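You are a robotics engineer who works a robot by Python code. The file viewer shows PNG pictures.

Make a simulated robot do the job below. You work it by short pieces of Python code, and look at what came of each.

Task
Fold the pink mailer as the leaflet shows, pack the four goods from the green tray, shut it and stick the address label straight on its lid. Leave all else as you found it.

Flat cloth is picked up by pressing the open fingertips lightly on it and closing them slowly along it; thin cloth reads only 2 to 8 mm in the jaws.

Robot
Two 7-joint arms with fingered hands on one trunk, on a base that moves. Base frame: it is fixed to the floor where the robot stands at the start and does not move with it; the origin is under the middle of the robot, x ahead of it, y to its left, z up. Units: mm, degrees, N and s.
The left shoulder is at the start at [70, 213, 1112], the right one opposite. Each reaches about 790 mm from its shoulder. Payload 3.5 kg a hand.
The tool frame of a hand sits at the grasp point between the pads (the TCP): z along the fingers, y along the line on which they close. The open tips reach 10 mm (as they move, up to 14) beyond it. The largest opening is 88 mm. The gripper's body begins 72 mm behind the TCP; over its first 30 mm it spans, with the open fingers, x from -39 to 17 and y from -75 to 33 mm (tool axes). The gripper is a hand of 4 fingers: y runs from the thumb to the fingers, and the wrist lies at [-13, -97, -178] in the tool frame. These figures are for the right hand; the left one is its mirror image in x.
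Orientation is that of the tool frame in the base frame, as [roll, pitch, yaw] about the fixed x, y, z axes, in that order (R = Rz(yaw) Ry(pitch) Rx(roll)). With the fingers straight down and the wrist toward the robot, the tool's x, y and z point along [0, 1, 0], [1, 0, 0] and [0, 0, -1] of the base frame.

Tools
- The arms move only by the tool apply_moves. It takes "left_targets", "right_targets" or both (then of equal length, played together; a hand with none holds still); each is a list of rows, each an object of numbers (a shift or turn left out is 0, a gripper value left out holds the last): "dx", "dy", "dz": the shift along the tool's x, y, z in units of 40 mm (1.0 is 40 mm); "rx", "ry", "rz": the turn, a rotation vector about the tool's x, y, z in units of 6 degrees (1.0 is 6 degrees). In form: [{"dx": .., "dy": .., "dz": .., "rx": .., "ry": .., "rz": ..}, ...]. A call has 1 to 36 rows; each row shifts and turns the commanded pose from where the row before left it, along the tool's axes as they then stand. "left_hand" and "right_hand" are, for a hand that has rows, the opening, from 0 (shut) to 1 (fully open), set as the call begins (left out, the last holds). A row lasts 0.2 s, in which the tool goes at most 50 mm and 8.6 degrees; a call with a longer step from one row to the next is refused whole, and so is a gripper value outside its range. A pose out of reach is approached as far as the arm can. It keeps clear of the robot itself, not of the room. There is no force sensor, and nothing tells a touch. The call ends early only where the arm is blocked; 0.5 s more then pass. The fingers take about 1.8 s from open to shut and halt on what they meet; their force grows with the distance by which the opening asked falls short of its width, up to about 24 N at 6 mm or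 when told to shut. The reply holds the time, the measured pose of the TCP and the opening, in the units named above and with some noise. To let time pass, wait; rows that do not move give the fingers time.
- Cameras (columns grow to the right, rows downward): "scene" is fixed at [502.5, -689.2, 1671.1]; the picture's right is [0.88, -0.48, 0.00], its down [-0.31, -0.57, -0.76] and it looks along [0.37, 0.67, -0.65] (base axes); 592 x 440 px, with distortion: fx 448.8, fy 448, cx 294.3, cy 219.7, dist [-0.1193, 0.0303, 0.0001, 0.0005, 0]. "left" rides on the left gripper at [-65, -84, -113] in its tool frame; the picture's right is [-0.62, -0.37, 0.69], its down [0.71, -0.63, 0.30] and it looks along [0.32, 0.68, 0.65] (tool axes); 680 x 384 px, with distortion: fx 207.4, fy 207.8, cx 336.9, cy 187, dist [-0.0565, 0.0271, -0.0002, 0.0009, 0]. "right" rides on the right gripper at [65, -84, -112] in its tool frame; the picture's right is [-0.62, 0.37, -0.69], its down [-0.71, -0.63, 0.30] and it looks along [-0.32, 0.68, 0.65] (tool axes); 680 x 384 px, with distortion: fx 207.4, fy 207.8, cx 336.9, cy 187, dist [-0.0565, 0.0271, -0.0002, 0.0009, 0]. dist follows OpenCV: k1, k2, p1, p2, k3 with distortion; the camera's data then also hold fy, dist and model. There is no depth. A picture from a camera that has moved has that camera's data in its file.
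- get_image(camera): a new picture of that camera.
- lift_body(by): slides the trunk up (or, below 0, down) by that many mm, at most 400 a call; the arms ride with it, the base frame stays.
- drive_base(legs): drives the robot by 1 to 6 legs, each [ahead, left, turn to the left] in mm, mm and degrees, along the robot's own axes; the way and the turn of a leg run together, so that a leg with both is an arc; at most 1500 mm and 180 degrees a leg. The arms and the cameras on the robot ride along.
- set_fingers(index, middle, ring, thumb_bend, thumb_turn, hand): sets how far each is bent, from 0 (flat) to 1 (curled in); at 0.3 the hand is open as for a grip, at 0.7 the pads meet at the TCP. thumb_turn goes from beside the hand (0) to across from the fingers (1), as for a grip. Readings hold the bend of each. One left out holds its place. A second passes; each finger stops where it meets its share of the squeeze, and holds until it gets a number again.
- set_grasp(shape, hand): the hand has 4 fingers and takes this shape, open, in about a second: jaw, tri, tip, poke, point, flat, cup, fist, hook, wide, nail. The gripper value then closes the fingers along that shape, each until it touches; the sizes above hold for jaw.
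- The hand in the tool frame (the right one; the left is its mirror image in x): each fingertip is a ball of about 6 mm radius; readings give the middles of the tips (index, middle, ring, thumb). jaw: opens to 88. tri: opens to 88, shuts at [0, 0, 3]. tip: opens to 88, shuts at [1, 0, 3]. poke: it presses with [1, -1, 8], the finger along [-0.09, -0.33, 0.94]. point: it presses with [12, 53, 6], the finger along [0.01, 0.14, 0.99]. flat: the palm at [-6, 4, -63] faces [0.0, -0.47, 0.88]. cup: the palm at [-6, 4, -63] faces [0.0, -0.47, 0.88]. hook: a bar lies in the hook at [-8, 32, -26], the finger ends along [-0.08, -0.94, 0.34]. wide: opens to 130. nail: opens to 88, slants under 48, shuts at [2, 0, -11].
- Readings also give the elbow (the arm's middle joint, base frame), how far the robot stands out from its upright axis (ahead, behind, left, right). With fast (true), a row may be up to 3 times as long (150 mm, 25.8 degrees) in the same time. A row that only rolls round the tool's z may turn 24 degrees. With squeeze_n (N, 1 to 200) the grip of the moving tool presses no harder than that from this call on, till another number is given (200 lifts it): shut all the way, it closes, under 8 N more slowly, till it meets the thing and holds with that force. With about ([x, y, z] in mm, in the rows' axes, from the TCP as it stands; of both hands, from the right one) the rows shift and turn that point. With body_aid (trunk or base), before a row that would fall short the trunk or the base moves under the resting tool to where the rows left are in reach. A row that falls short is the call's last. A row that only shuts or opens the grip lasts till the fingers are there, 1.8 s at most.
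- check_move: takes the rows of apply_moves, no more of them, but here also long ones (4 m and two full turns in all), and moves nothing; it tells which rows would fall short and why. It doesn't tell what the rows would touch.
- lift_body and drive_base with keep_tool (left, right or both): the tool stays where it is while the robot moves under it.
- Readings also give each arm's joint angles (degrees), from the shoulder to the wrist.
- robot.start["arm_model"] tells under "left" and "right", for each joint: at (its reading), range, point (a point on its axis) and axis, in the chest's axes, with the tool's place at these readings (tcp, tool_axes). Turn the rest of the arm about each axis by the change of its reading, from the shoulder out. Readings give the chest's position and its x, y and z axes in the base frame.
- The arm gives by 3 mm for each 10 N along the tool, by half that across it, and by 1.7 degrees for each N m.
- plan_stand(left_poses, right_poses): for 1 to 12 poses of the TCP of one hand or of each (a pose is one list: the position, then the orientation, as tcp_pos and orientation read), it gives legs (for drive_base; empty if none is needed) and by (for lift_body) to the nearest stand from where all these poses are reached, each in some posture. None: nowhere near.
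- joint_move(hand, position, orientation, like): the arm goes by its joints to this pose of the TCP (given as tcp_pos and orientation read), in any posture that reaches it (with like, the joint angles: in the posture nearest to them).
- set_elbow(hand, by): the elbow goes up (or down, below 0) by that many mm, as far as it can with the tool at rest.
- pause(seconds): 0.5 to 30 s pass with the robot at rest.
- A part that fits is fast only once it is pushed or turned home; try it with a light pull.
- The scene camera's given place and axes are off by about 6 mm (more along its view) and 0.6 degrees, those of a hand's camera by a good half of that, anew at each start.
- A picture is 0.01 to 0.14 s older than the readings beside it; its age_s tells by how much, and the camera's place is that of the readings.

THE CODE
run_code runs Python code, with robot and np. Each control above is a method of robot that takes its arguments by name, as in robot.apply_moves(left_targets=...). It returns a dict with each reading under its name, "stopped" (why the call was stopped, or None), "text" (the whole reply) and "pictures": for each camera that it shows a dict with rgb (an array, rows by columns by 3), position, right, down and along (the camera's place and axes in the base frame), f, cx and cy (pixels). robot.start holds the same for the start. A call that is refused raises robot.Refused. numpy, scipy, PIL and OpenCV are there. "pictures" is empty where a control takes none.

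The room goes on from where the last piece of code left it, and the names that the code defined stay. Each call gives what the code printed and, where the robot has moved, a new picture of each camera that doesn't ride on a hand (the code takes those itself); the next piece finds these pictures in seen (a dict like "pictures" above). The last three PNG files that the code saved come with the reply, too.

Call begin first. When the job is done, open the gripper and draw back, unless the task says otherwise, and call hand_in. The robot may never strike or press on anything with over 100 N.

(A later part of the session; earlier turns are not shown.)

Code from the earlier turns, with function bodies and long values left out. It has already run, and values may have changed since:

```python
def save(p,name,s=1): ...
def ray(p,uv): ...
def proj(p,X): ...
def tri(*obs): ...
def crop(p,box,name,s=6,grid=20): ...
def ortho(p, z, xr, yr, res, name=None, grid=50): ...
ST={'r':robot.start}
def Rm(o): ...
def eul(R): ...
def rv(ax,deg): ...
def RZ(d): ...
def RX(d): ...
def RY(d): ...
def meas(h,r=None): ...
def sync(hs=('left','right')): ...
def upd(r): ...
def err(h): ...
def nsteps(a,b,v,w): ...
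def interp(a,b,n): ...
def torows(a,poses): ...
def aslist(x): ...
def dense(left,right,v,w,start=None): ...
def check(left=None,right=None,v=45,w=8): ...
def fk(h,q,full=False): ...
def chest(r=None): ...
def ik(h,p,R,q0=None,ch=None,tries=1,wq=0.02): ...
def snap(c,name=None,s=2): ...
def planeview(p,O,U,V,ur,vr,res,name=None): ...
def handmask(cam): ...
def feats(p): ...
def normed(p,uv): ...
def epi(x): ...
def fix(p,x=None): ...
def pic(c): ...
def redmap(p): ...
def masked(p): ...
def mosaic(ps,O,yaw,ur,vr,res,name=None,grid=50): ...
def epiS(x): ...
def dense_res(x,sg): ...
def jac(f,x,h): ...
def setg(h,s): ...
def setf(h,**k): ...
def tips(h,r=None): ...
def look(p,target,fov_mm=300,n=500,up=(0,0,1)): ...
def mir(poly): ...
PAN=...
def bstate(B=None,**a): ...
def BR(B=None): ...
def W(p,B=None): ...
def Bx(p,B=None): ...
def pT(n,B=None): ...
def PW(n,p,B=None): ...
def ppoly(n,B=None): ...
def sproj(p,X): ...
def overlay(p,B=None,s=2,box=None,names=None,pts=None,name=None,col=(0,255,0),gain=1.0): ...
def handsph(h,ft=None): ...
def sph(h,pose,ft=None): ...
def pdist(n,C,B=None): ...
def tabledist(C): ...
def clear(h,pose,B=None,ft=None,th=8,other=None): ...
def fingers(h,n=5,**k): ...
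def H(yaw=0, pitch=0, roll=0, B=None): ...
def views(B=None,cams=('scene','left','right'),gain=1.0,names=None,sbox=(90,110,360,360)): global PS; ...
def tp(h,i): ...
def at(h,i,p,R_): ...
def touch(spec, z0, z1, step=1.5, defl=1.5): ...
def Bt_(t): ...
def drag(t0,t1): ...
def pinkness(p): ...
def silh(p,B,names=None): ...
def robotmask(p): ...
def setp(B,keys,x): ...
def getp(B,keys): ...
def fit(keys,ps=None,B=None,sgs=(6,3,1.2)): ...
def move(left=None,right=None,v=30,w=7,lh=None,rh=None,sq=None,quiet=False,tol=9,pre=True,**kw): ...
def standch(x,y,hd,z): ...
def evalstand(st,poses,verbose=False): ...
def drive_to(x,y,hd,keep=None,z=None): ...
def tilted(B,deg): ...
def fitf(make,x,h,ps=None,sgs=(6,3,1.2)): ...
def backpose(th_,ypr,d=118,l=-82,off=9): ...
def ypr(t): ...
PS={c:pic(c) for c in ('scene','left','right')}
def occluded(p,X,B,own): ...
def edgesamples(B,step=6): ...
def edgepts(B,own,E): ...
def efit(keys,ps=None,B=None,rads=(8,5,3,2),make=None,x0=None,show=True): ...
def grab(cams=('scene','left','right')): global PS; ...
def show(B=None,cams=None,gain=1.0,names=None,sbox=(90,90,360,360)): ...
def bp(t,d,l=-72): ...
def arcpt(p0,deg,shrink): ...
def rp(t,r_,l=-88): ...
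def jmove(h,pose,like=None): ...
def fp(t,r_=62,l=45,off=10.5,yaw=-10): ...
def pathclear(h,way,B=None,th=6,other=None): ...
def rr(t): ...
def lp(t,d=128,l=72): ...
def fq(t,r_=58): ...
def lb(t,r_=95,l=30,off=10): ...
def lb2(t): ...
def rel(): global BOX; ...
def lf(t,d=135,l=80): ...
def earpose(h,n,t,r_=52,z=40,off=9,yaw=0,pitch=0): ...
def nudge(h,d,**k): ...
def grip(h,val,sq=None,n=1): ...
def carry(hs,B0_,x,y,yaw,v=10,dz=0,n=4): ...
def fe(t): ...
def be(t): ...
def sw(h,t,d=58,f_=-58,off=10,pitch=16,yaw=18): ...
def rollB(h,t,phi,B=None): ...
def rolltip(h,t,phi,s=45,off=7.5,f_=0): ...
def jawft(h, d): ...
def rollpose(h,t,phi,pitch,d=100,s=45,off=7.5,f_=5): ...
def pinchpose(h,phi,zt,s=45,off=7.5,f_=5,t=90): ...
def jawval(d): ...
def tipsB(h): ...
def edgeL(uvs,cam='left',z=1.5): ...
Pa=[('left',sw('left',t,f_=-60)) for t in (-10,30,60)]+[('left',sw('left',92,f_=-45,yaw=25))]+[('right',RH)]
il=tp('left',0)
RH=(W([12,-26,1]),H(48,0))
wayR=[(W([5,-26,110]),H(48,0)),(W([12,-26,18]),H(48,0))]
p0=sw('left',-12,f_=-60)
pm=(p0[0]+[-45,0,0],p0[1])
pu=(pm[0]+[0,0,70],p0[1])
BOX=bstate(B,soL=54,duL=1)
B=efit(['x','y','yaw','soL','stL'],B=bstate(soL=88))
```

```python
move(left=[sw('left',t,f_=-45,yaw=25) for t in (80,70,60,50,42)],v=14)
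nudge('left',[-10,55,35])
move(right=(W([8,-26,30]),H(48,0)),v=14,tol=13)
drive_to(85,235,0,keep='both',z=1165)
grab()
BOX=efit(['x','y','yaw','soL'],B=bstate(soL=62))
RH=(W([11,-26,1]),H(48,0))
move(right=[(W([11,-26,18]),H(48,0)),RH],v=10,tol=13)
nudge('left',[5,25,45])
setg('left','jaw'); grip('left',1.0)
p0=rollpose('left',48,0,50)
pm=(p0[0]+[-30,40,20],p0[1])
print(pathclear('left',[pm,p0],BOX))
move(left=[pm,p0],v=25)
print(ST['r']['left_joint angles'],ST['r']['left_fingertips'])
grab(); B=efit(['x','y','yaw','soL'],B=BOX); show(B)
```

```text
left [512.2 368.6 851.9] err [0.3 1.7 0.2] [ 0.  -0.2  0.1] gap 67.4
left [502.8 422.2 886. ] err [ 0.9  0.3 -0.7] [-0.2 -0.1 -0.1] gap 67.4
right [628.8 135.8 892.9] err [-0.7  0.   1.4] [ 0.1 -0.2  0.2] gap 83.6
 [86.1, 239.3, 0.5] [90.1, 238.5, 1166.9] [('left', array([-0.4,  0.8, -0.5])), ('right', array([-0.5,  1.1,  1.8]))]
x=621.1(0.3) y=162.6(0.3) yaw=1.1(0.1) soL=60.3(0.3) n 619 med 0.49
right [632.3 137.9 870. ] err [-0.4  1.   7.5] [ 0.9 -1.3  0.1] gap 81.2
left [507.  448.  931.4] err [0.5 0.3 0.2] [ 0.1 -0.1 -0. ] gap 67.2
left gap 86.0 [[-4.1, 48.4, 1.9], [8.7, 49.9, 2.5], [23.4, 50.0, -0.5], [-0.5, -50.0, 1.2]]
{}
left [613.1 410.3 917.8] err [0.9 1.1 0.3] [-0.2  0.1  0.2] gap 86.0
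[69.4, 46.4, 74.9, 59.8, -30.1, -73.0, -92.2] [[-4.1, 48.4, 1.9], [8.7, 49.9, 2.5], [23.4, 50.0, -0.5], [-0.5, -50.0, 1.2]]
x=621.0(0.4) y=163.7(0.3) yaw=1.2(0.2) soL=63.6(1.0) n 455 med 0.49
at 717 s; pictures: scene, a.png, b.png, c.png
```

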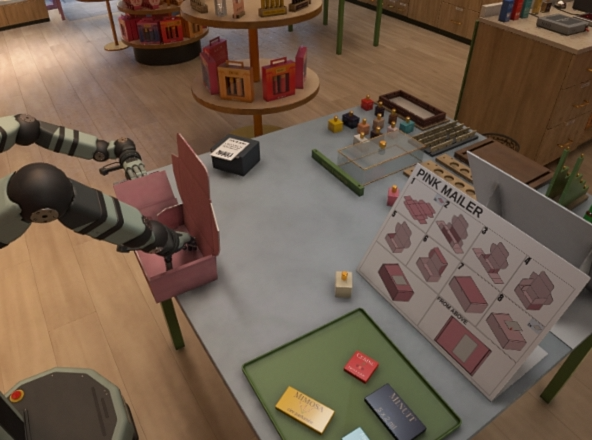

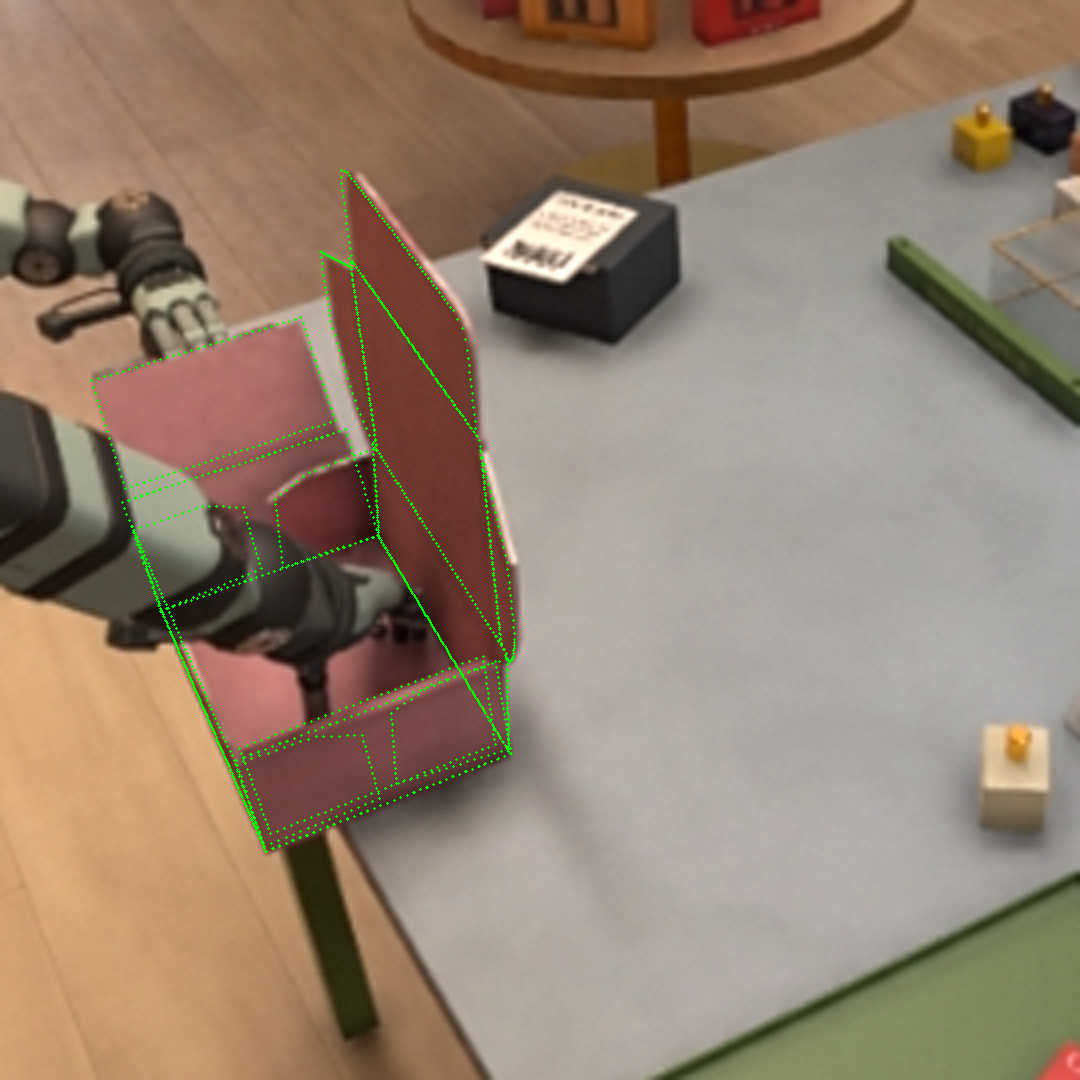

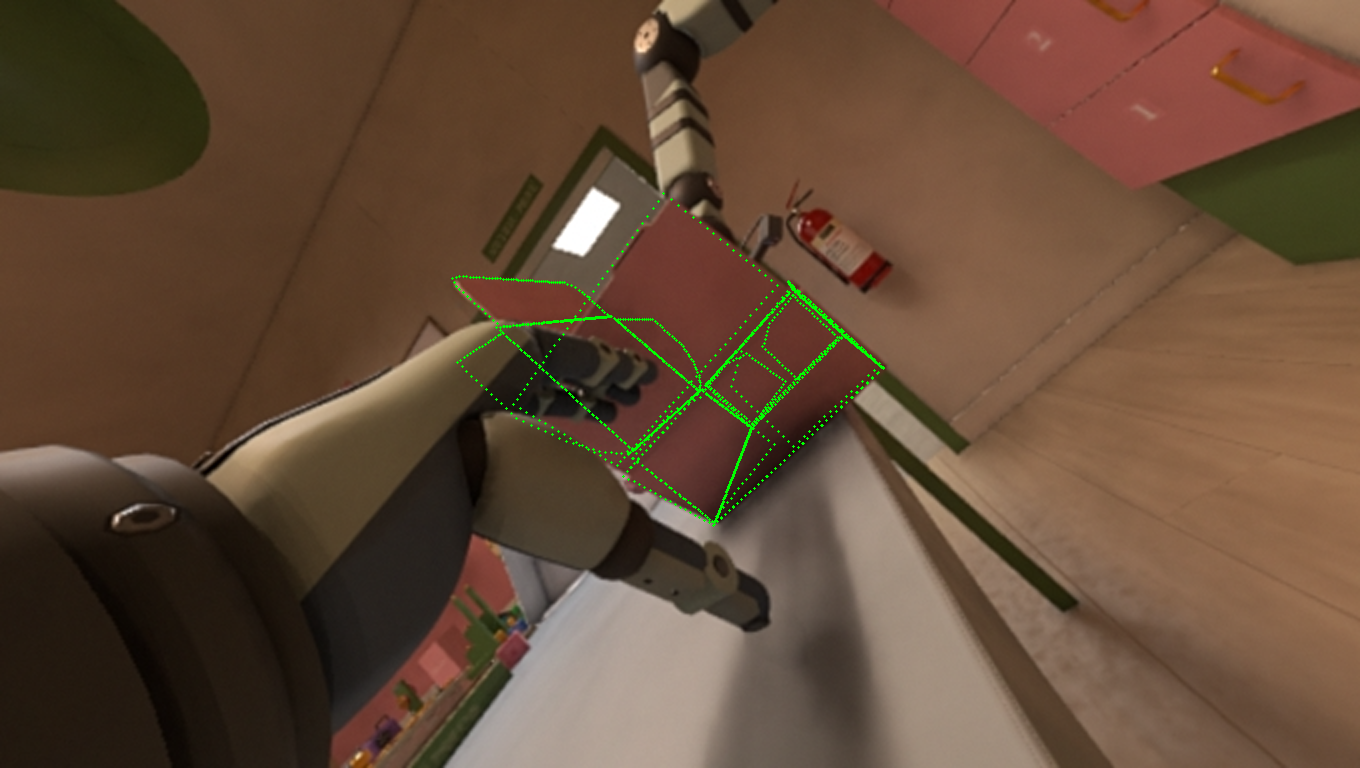

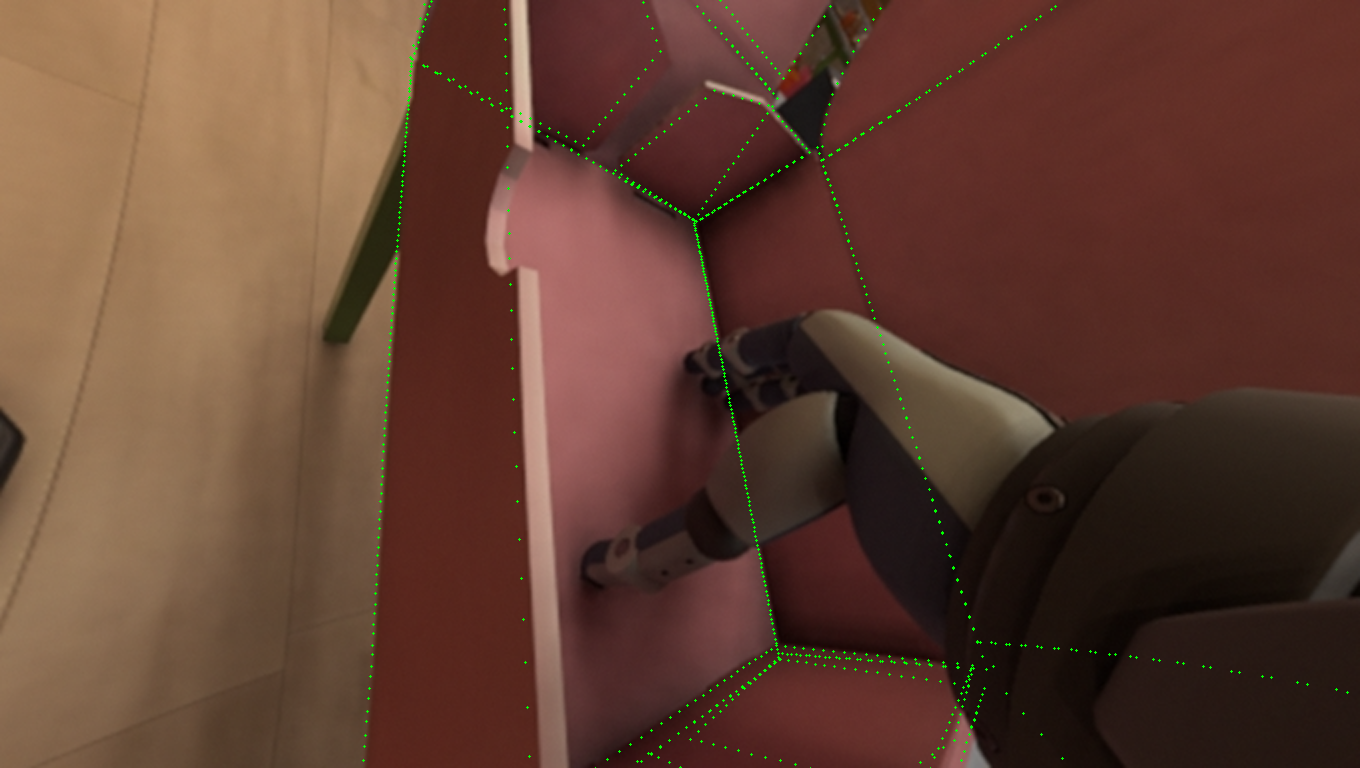

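```python
way=[rollpose('left',t,phi,pi) for t,phi,pi in [(60,0,50),(70,0,49),(80,0,47),(90,0,45),(90,15,44),(90,30,42),(90,45,40),(90,60,38),(90,72,36),(90,84,35)]]
move(left=way,v=10,w=3)
for d in (90,80):
    move(left=rollpose('left',90,86,35,d=d),lh=jawval(d),sq=200,v=6)
    print(tipsB('left'))
grab()
B=efit(['x','y','yaw','soL','stL','siL'],B=rollB('left',90,86))
show(B)
```

```text
left [615.3 275.5 934.2] err [0.4 0.6 2.8] [-0.4 -0.   0.2] gap 88.1
left [615.3 270.2 934.8] err [ 0.3 -0.1  2.2] [-0.1 -0.1  0.3] gap 39.8
[array([-8.9, 78.3, 87.4]), array([ 5.7, 74.2, 91.6]), array([18.3, 70.9, 98.5]), array([ -4.3, 123.4,  55.7])]
left [615.2 265.8 937.7] err [ 0.1 -0.4  2.2] [-0.3 -0.1  0.2] gap 63.8
[array([-7.7, 71.2, 94.3]), array([ 5.5, 70.2, 96.7]), array([ 19.1,  70.1, 100. ]), array([ -3.9, 125.5,  56. ])]
x=621.6(0.4) y=162.9(0.3) yaw=1.0(0.2) soL=93.2(1.1) stL=49.7(6.6) siL=29.2(6.4) n 601 med 0.47
at 729 s; pictures: scene, a.png, b.png, c.png
```

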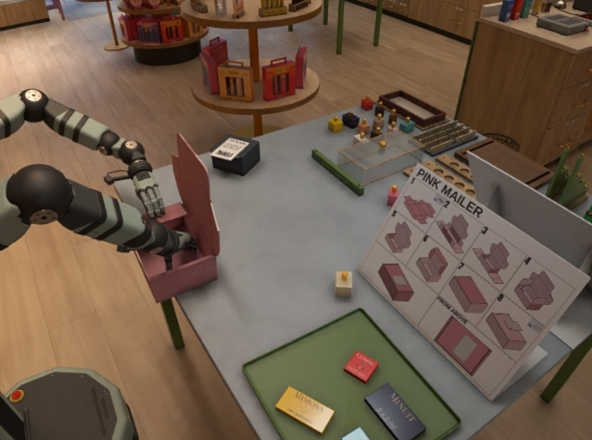

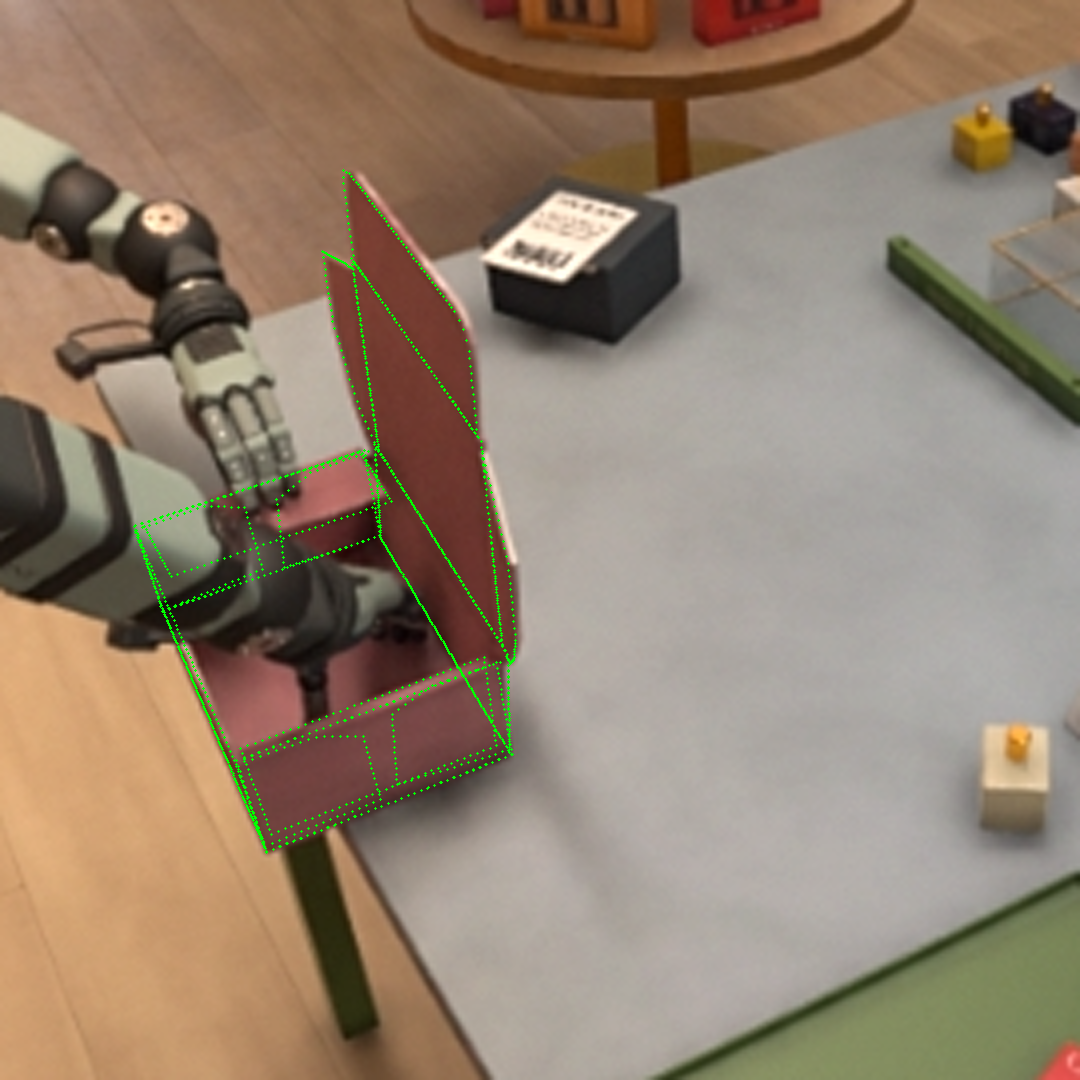

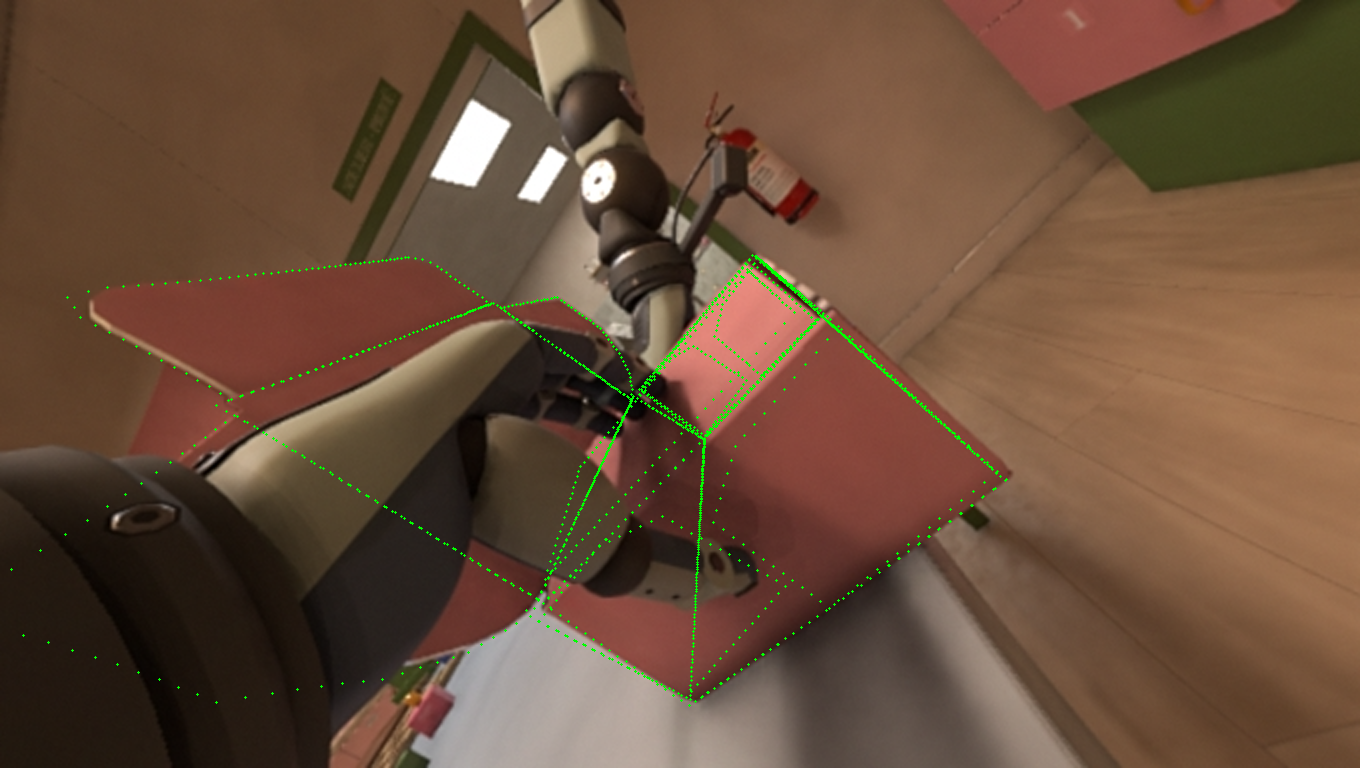

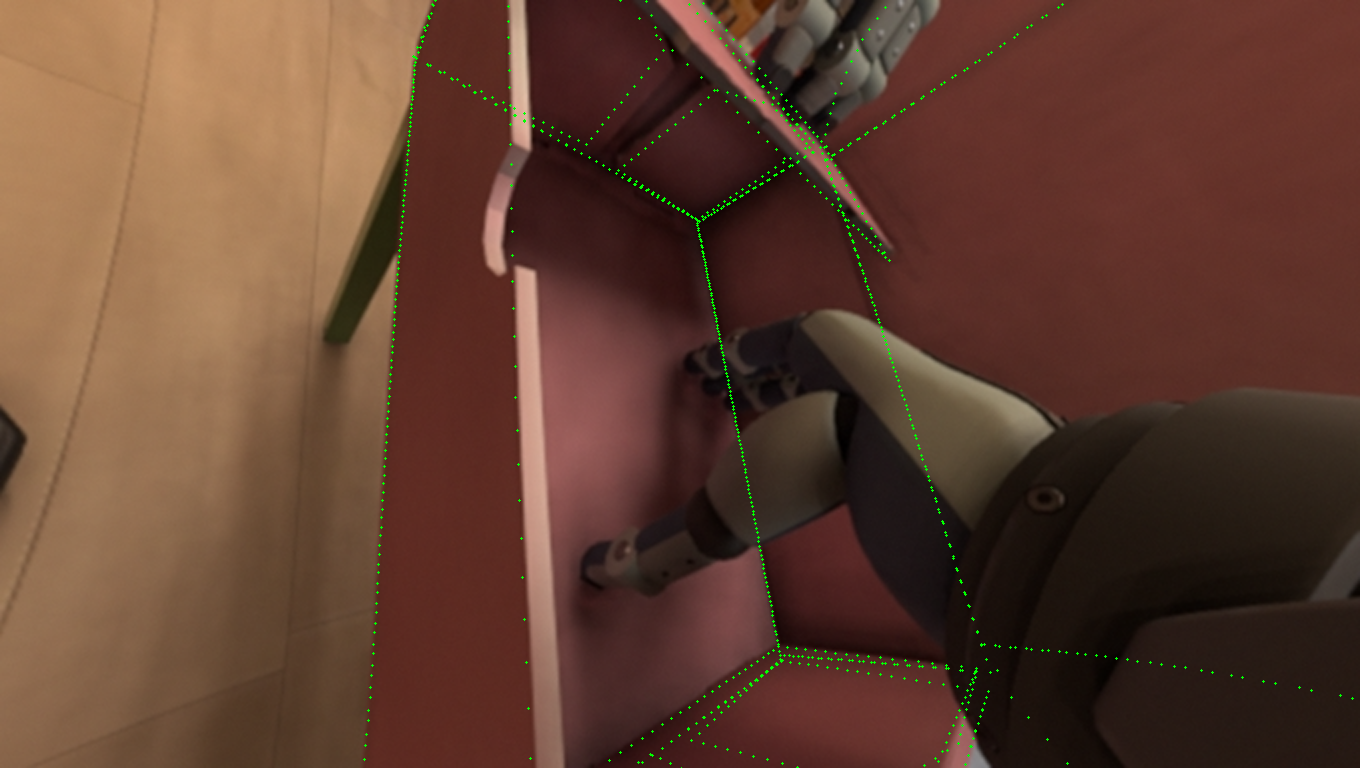

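```python
crop(PS['left'],(340,105,450,195),'a.png',s=10,grid=10)
crop(PS['right'],(290,0,480,150),'b.png',s=6)
```

```text
at 729 s; pictures: a.png, b.png
```

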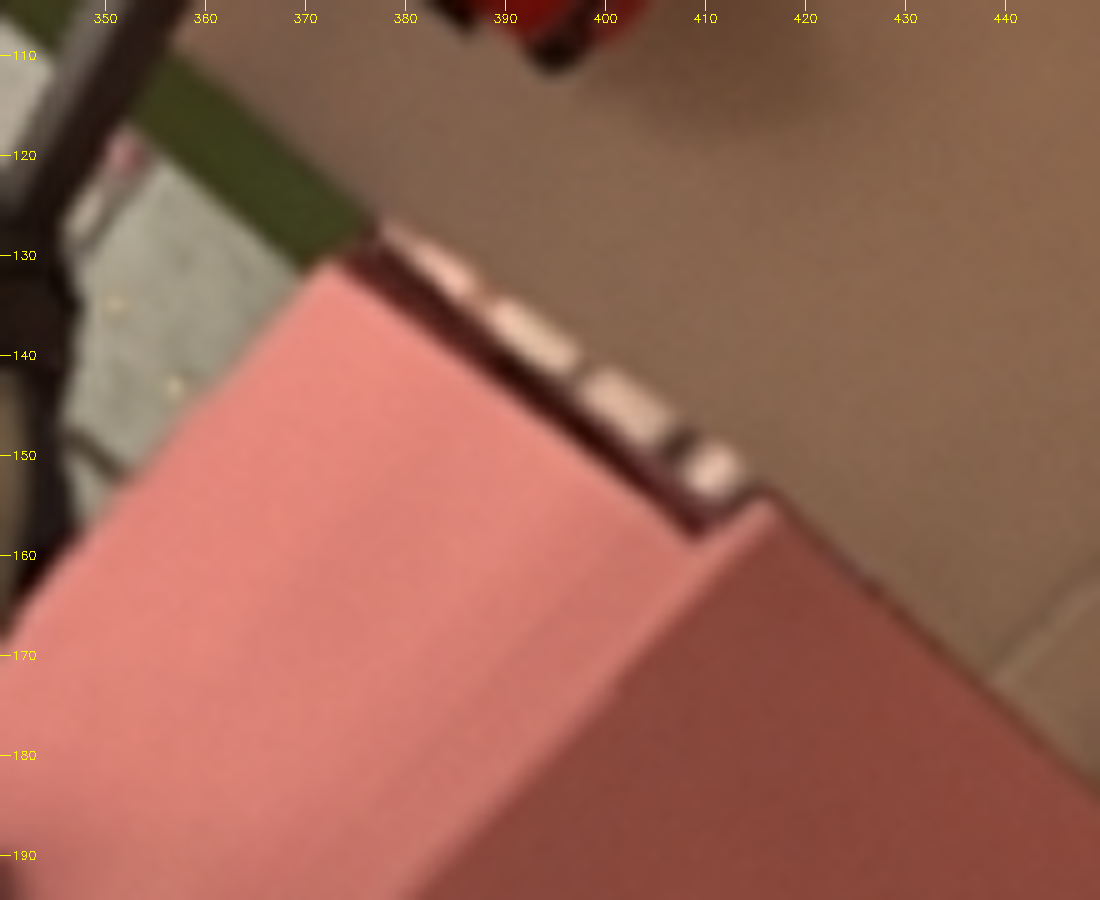

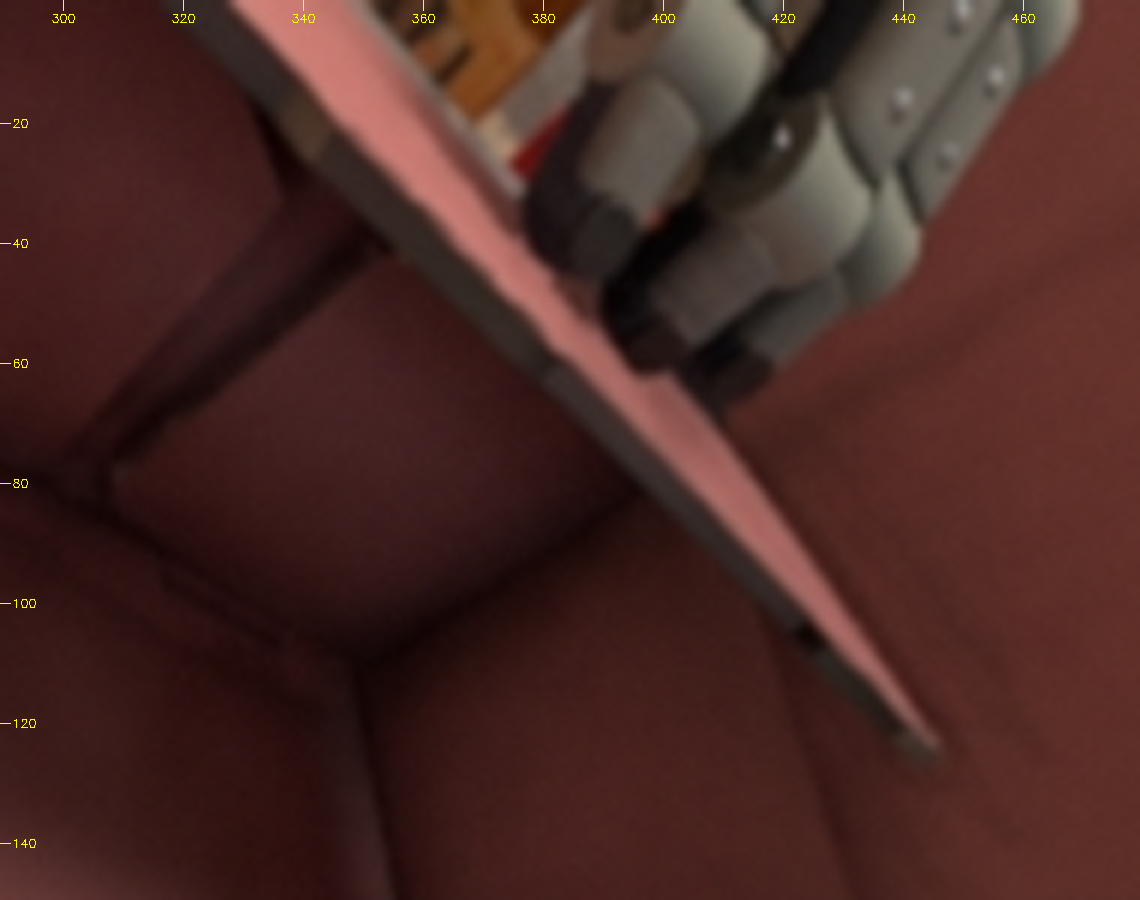

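```python
for phi,zt in [(94,51),(110,48),(125,45),(140,42),(152,40),(162,39)]:
    p,d,pi=pinchpose('left',phi,zt)
    move(left=p,lh=jawval(d),v=5,w=3)
    print(phi,round(d),round(pi),tipsB('left'))
grab()
crop(PS['right'],(230,10,430,150),'a.png',s=6)
save(PS['left'],'b.png',s=2)
```

```text
left [614.3 264.1 933.5] err [-0.9  2.9  0.1] [0.1 0.2 0.4] gap 45.6
94 69 32 [array([-9. , 75.5, 84.7]), array([ 3.8, 73.6, 85.4]), array([18.5, 71.3, 90.6]), array([ -5.6, 122.4,  56.1])]
left [615.5 259.8 925.4] err [ 0.3 -1.   0. ] [-0.6 -0.   0.3] gap 55.5
110 64 24 [array([-8.9, 65.7, 74.4]), array([ 5.1, 67.2, 74.1]), array([19.3, 67.6, 77.7]), array([ -3.5, 127.8,  46.2])]
left [616.  262.3 919.1] err [0.9 0.3 1.2] [-0.  -0.1 -0. ] gap 47.9
125 58 17 [array([-8.1, 69.9, 63.5]), array([ 5.6, 70.2, 63.8]), array([19.6, 72.3, 65.9]), array([ -3.6, 128.1,  46.2])]
left [615.  264.7 913.2] err [-0.1 -0.   2.2] [-0.2  0.1  0.1] gap 37.5
140 51 10 [array([-8.7, 77.9, 53.2]), array([ 4.6, 77. , 54.1]), array([18.9, 79.2, 55.3]), array([ -4.1, 124.3,  45.4])]
left [615.3 267.1 907.9] err [ 0.3 -0.7  1.5] [-0.1 -0.   0.2] gap 31.5
152 43 5 [array([-8.4, 83. , 45.4]), array([ 4.9, 83. , 45.1]), array([19.5, 82.9, 48.2]), array([ -4. , 124.8,  42.5])]
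left [615.5 272.4 905.7] err [0.5 1.6 2.3] [-0.3  0.2  0.3] gap 22.5
162 36 0 [array([-8.8, 95. , 40.7]), array([ 5.2, 93.3, 41.7]), array([18.9, 94. , 45.5]), array([ -4. , 124.3,  43.3])]
at 742 s; pictures: scene, a.png, b.png
```

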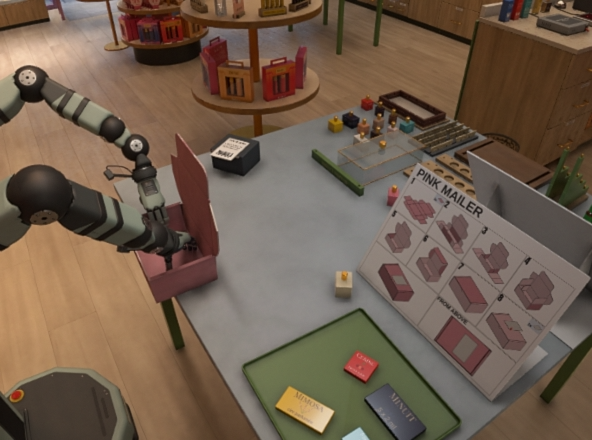

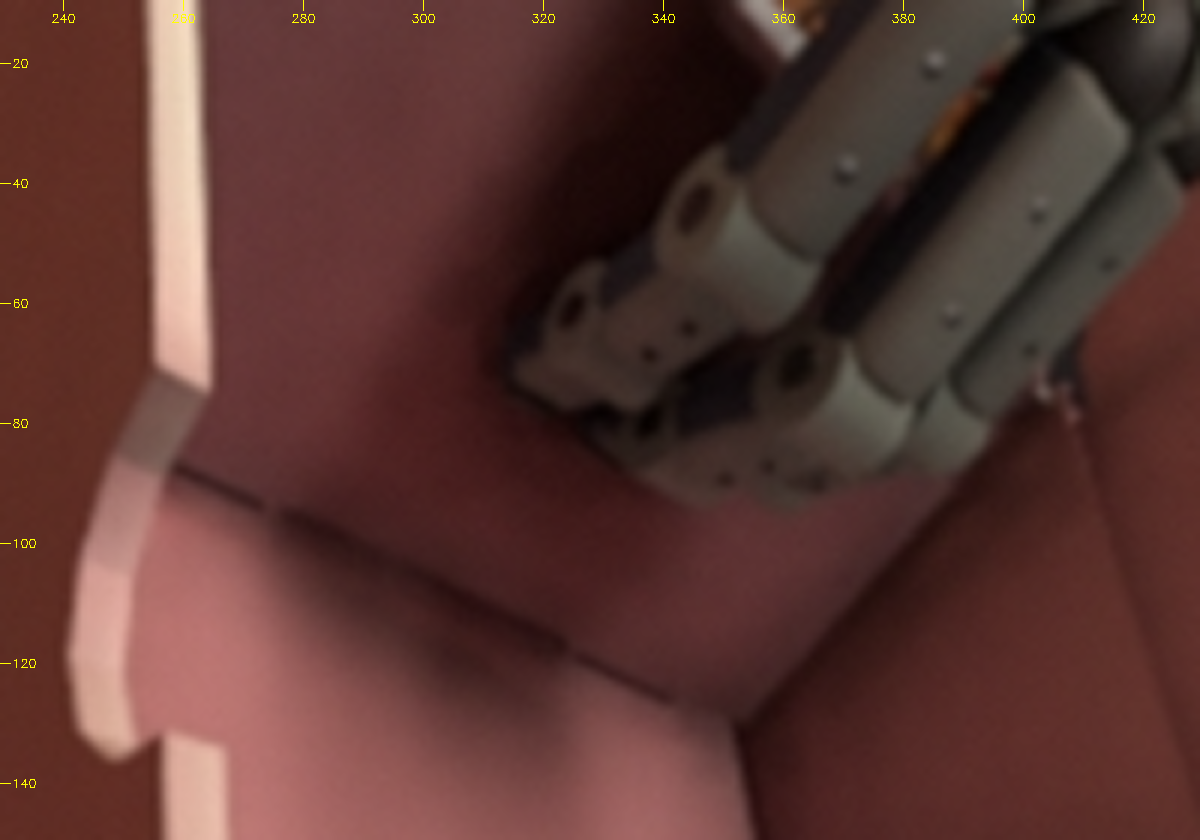

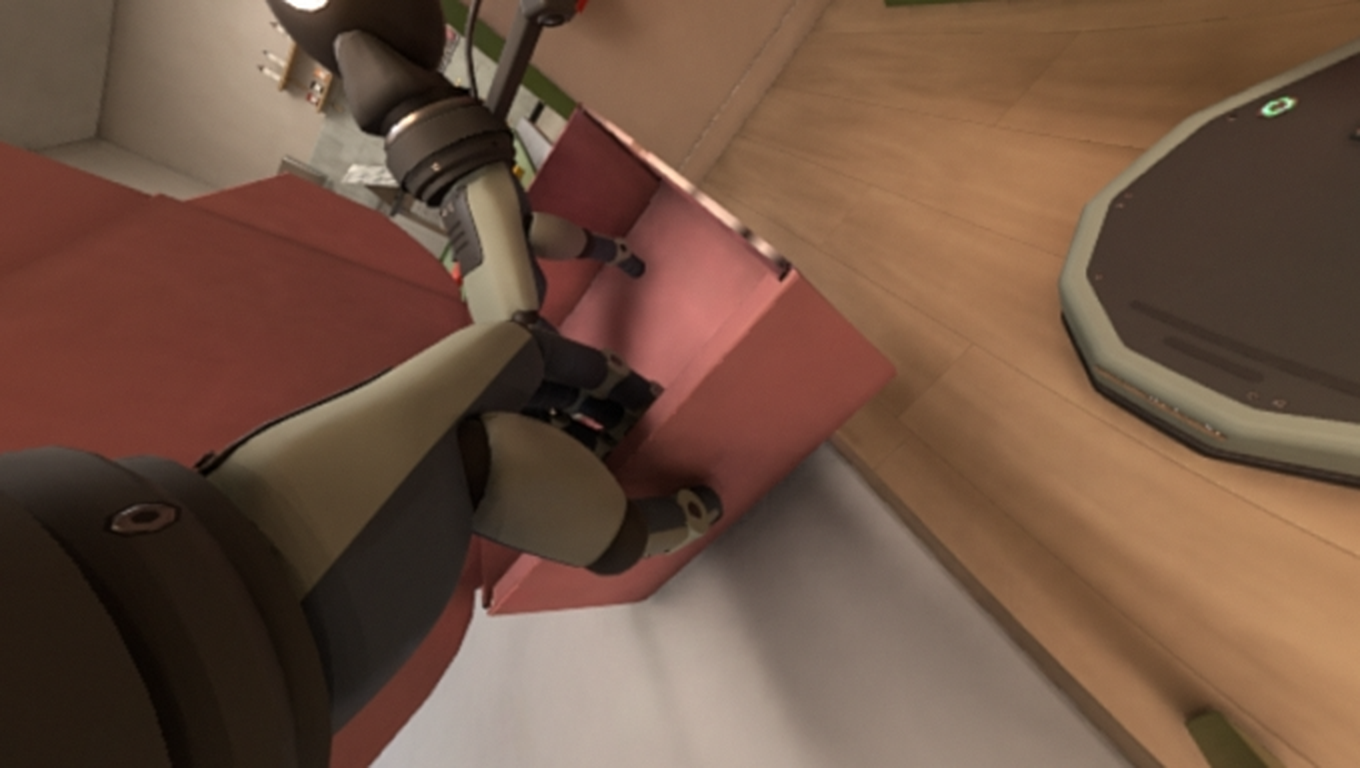

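```python
move(left=(W([-4,113,45]),H(-90,1)),lh=0.0,v=3,w=3); print(tipsB('left'))
grip('left',0.0,n=5); print(tipsB('left'),err('left'))
nudge('left',[0,0,1.5]); print(tipsB('left'))
grab(('right',)); crop(PS['right'],(250,50,380,135),'a.png',s=9,grid=10)
edgeL([(316,96.5),(337,107.5),(267,70),(274,73.5)],cam='right')
```

```text
left [615.7 275.8 905.9] err [ 0.8  0.3 -0.6] [ 0.1 -0.2 -0. ] gap 20.4
[array([-8.1, 91.3, 41.8]), array([ 5.4, 92.9, 42.1]), array([19.8, 94.9, 44.2]), array([ -2.5, 125. ,  41.9])]
left gap 18.4 [[-4.6, 16.9, 2.7], [8.1, 18.5, 3.4], [23.5, 17.1, 0.0], [-1.1, -9.3, 2.1]]
[array([-7.7, 96.9, 43.3]), array([ 5. , 95.3, 42.7]), array([20.4, 96.7, 46.1]), array([ -4.1, 123.1,  43.4])] (array([0.9, 0.9, 0.7]), array([ 0. , -0.2, -0. ]))
left [615.7 276.5 907.6] err [ 0.8  1.  -0.4] [ 0.  -0.1 -0. ] gap 18.1
[array([-7.8, 97. , 43.7]), array([ 4.9, 95.4, 43. ]), array([20.3, 96.8, 46.4]), array([ -4.2, 123.2,  43.8])]
(316, 96.5) [ 25.7 111.4   1.5]
(337, 107.5) [ 57.7 112.5   1.5]
(267, 70) [-30.  110.8   1.5]
(274, 73.5) [-23.2 111.2   1.5]
at 749 s; pictures: scene, a.png
```

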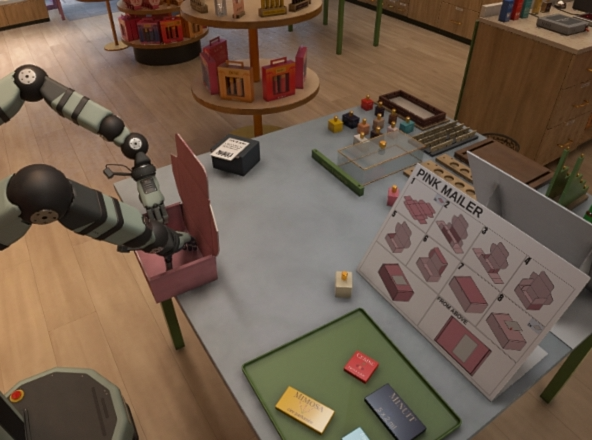

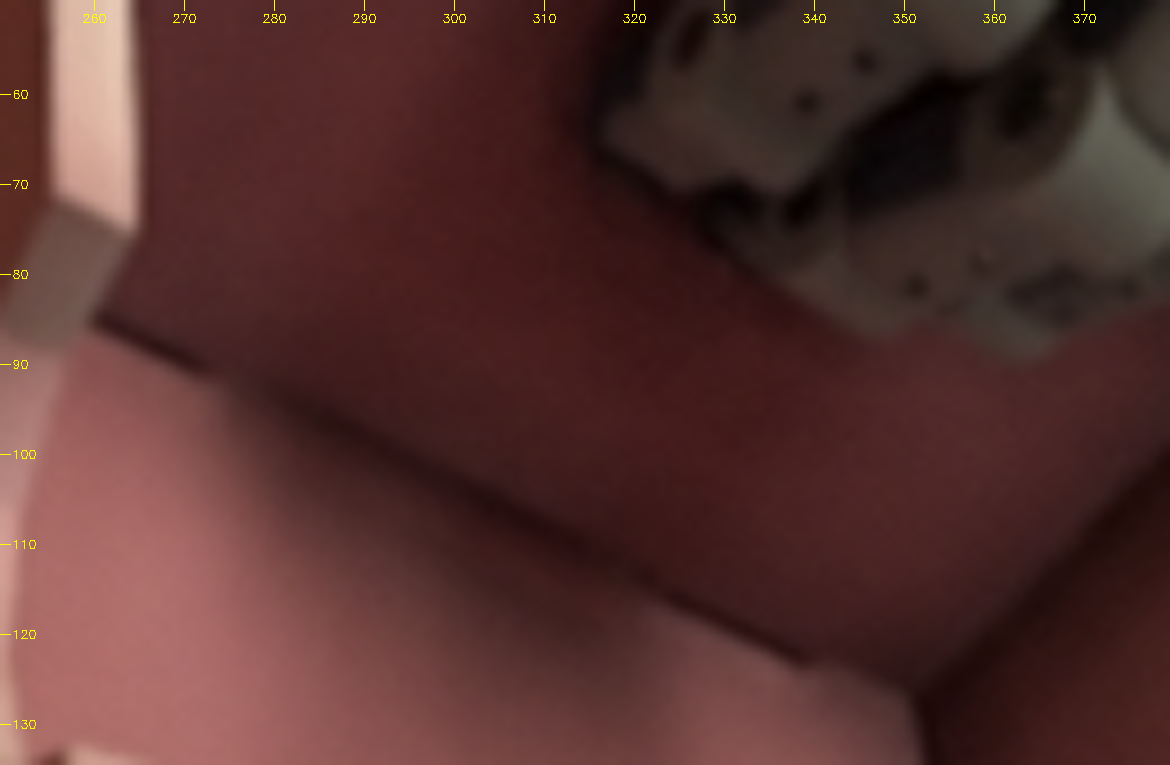

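```python
move(left=(W([-4,116.5,48]),H(-90,2)),v=2,w=3); print(tipsB('left'))
grip('left',0.0,n=4); print(tipsB('left'),err('left'))
grab(('right',)); crop(PS['right'],(250,50,380,135),'a.png',s=9,grid=10)
```

```text
left [615.7 277.6 908.9] err [ 0.9 -1.4 -0.6] [ 0.2 -0.2 -0.3] gap 15.5
[array([-8.4, 98.9, 44.9]), array([ 5.9, 99. , 45.1]), array([20.1, 99.1, 47.4]), array([ -3.5, 123.4,  44.8])]
left gap 13.7 [[-4.1, 16.2, 3.1], [9.4, 15.9, 2.9], [23.3, 15.8, 0.6], [0.7, -6.6, 2.5]]
[array([-7. , 99.9, 45. ]), array([  6.5, 100.1,  45.2]), array([ 20.4, 100.2,  47.6]), array([ -2.1, 122.7,  44.9])] (array([ 1.2, -0.3, -0.4]), array([ 0.2, -0.2, -0.3]))
at 754 s; pictures: scene, a.png
```

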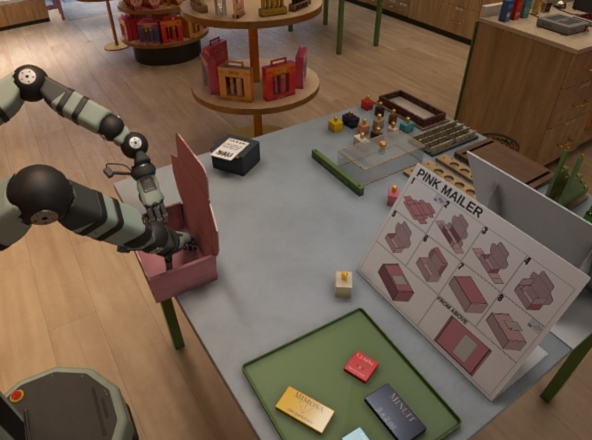

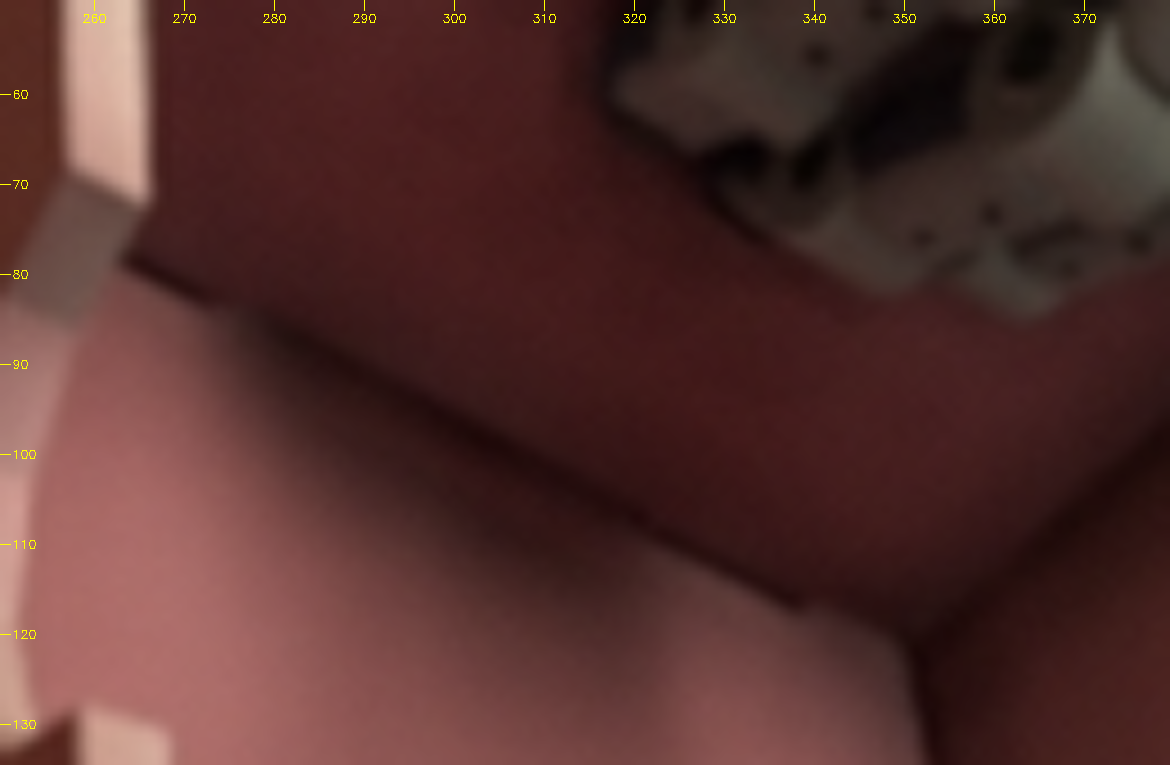

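```python
grip('left',0.29,n=2); print(tipsB('left'))
move(left=(W([-4,111,23]),H(-90,1)),v=4); print(tipsB('left'))
grab(('right',)); crop(PS['right'],(250,50,380,135),'a.png',s=9,grid=10)
grip('left',0.0,n=5); print(tipsB('left'),err('left'))
grab(('right',)); crop(PS['right'],(250,50,380,135),'b.png',s=9,grid=10)
```

```text
left gap 25.7 [[-4.9, 19.3, 2.5], [9.7, 18.6, 2.7], [23.5, 19.4, 0.2], [0.2, -19.8, 3.4]]
[array([-7.6, 97.4, 47.4]), array([ 7. , 98. , 47.2]), array([20.8, 97.3, 49.8]), array([ -2.4, 136.4,  45.2])]
left [615.7 272.8 886.8] err [ 0.8 -0.7  2.3] [-0.2  0.1 -0.1] gap 24.7
[array([-8.3, 91.9, 22.6]), array([ 6.4, 91.6, 23. ]), array([20.2, 90.8, 25.5]), array([ -3. , 130. ,  21.5])]
left gap 7.2 [[-10.7, 6.8, 1.9], [9.1, 8.3, 1.3], [22.4, 7.2, -0.4], [-1.6, -9.1, 2.1]]
[array([-12.5, 105.3,  21.7]), array([  7.3, 104. ,  22.4]), array([ 20.6, 105.2,  24.1]), array([ -3.5, 121.3,  21.2])] (array([2.1, 1.3, 0.5]), array([-0.1, -0.2,  0.4]))
at 764 s; pictures: scene, a.png, b.png
```

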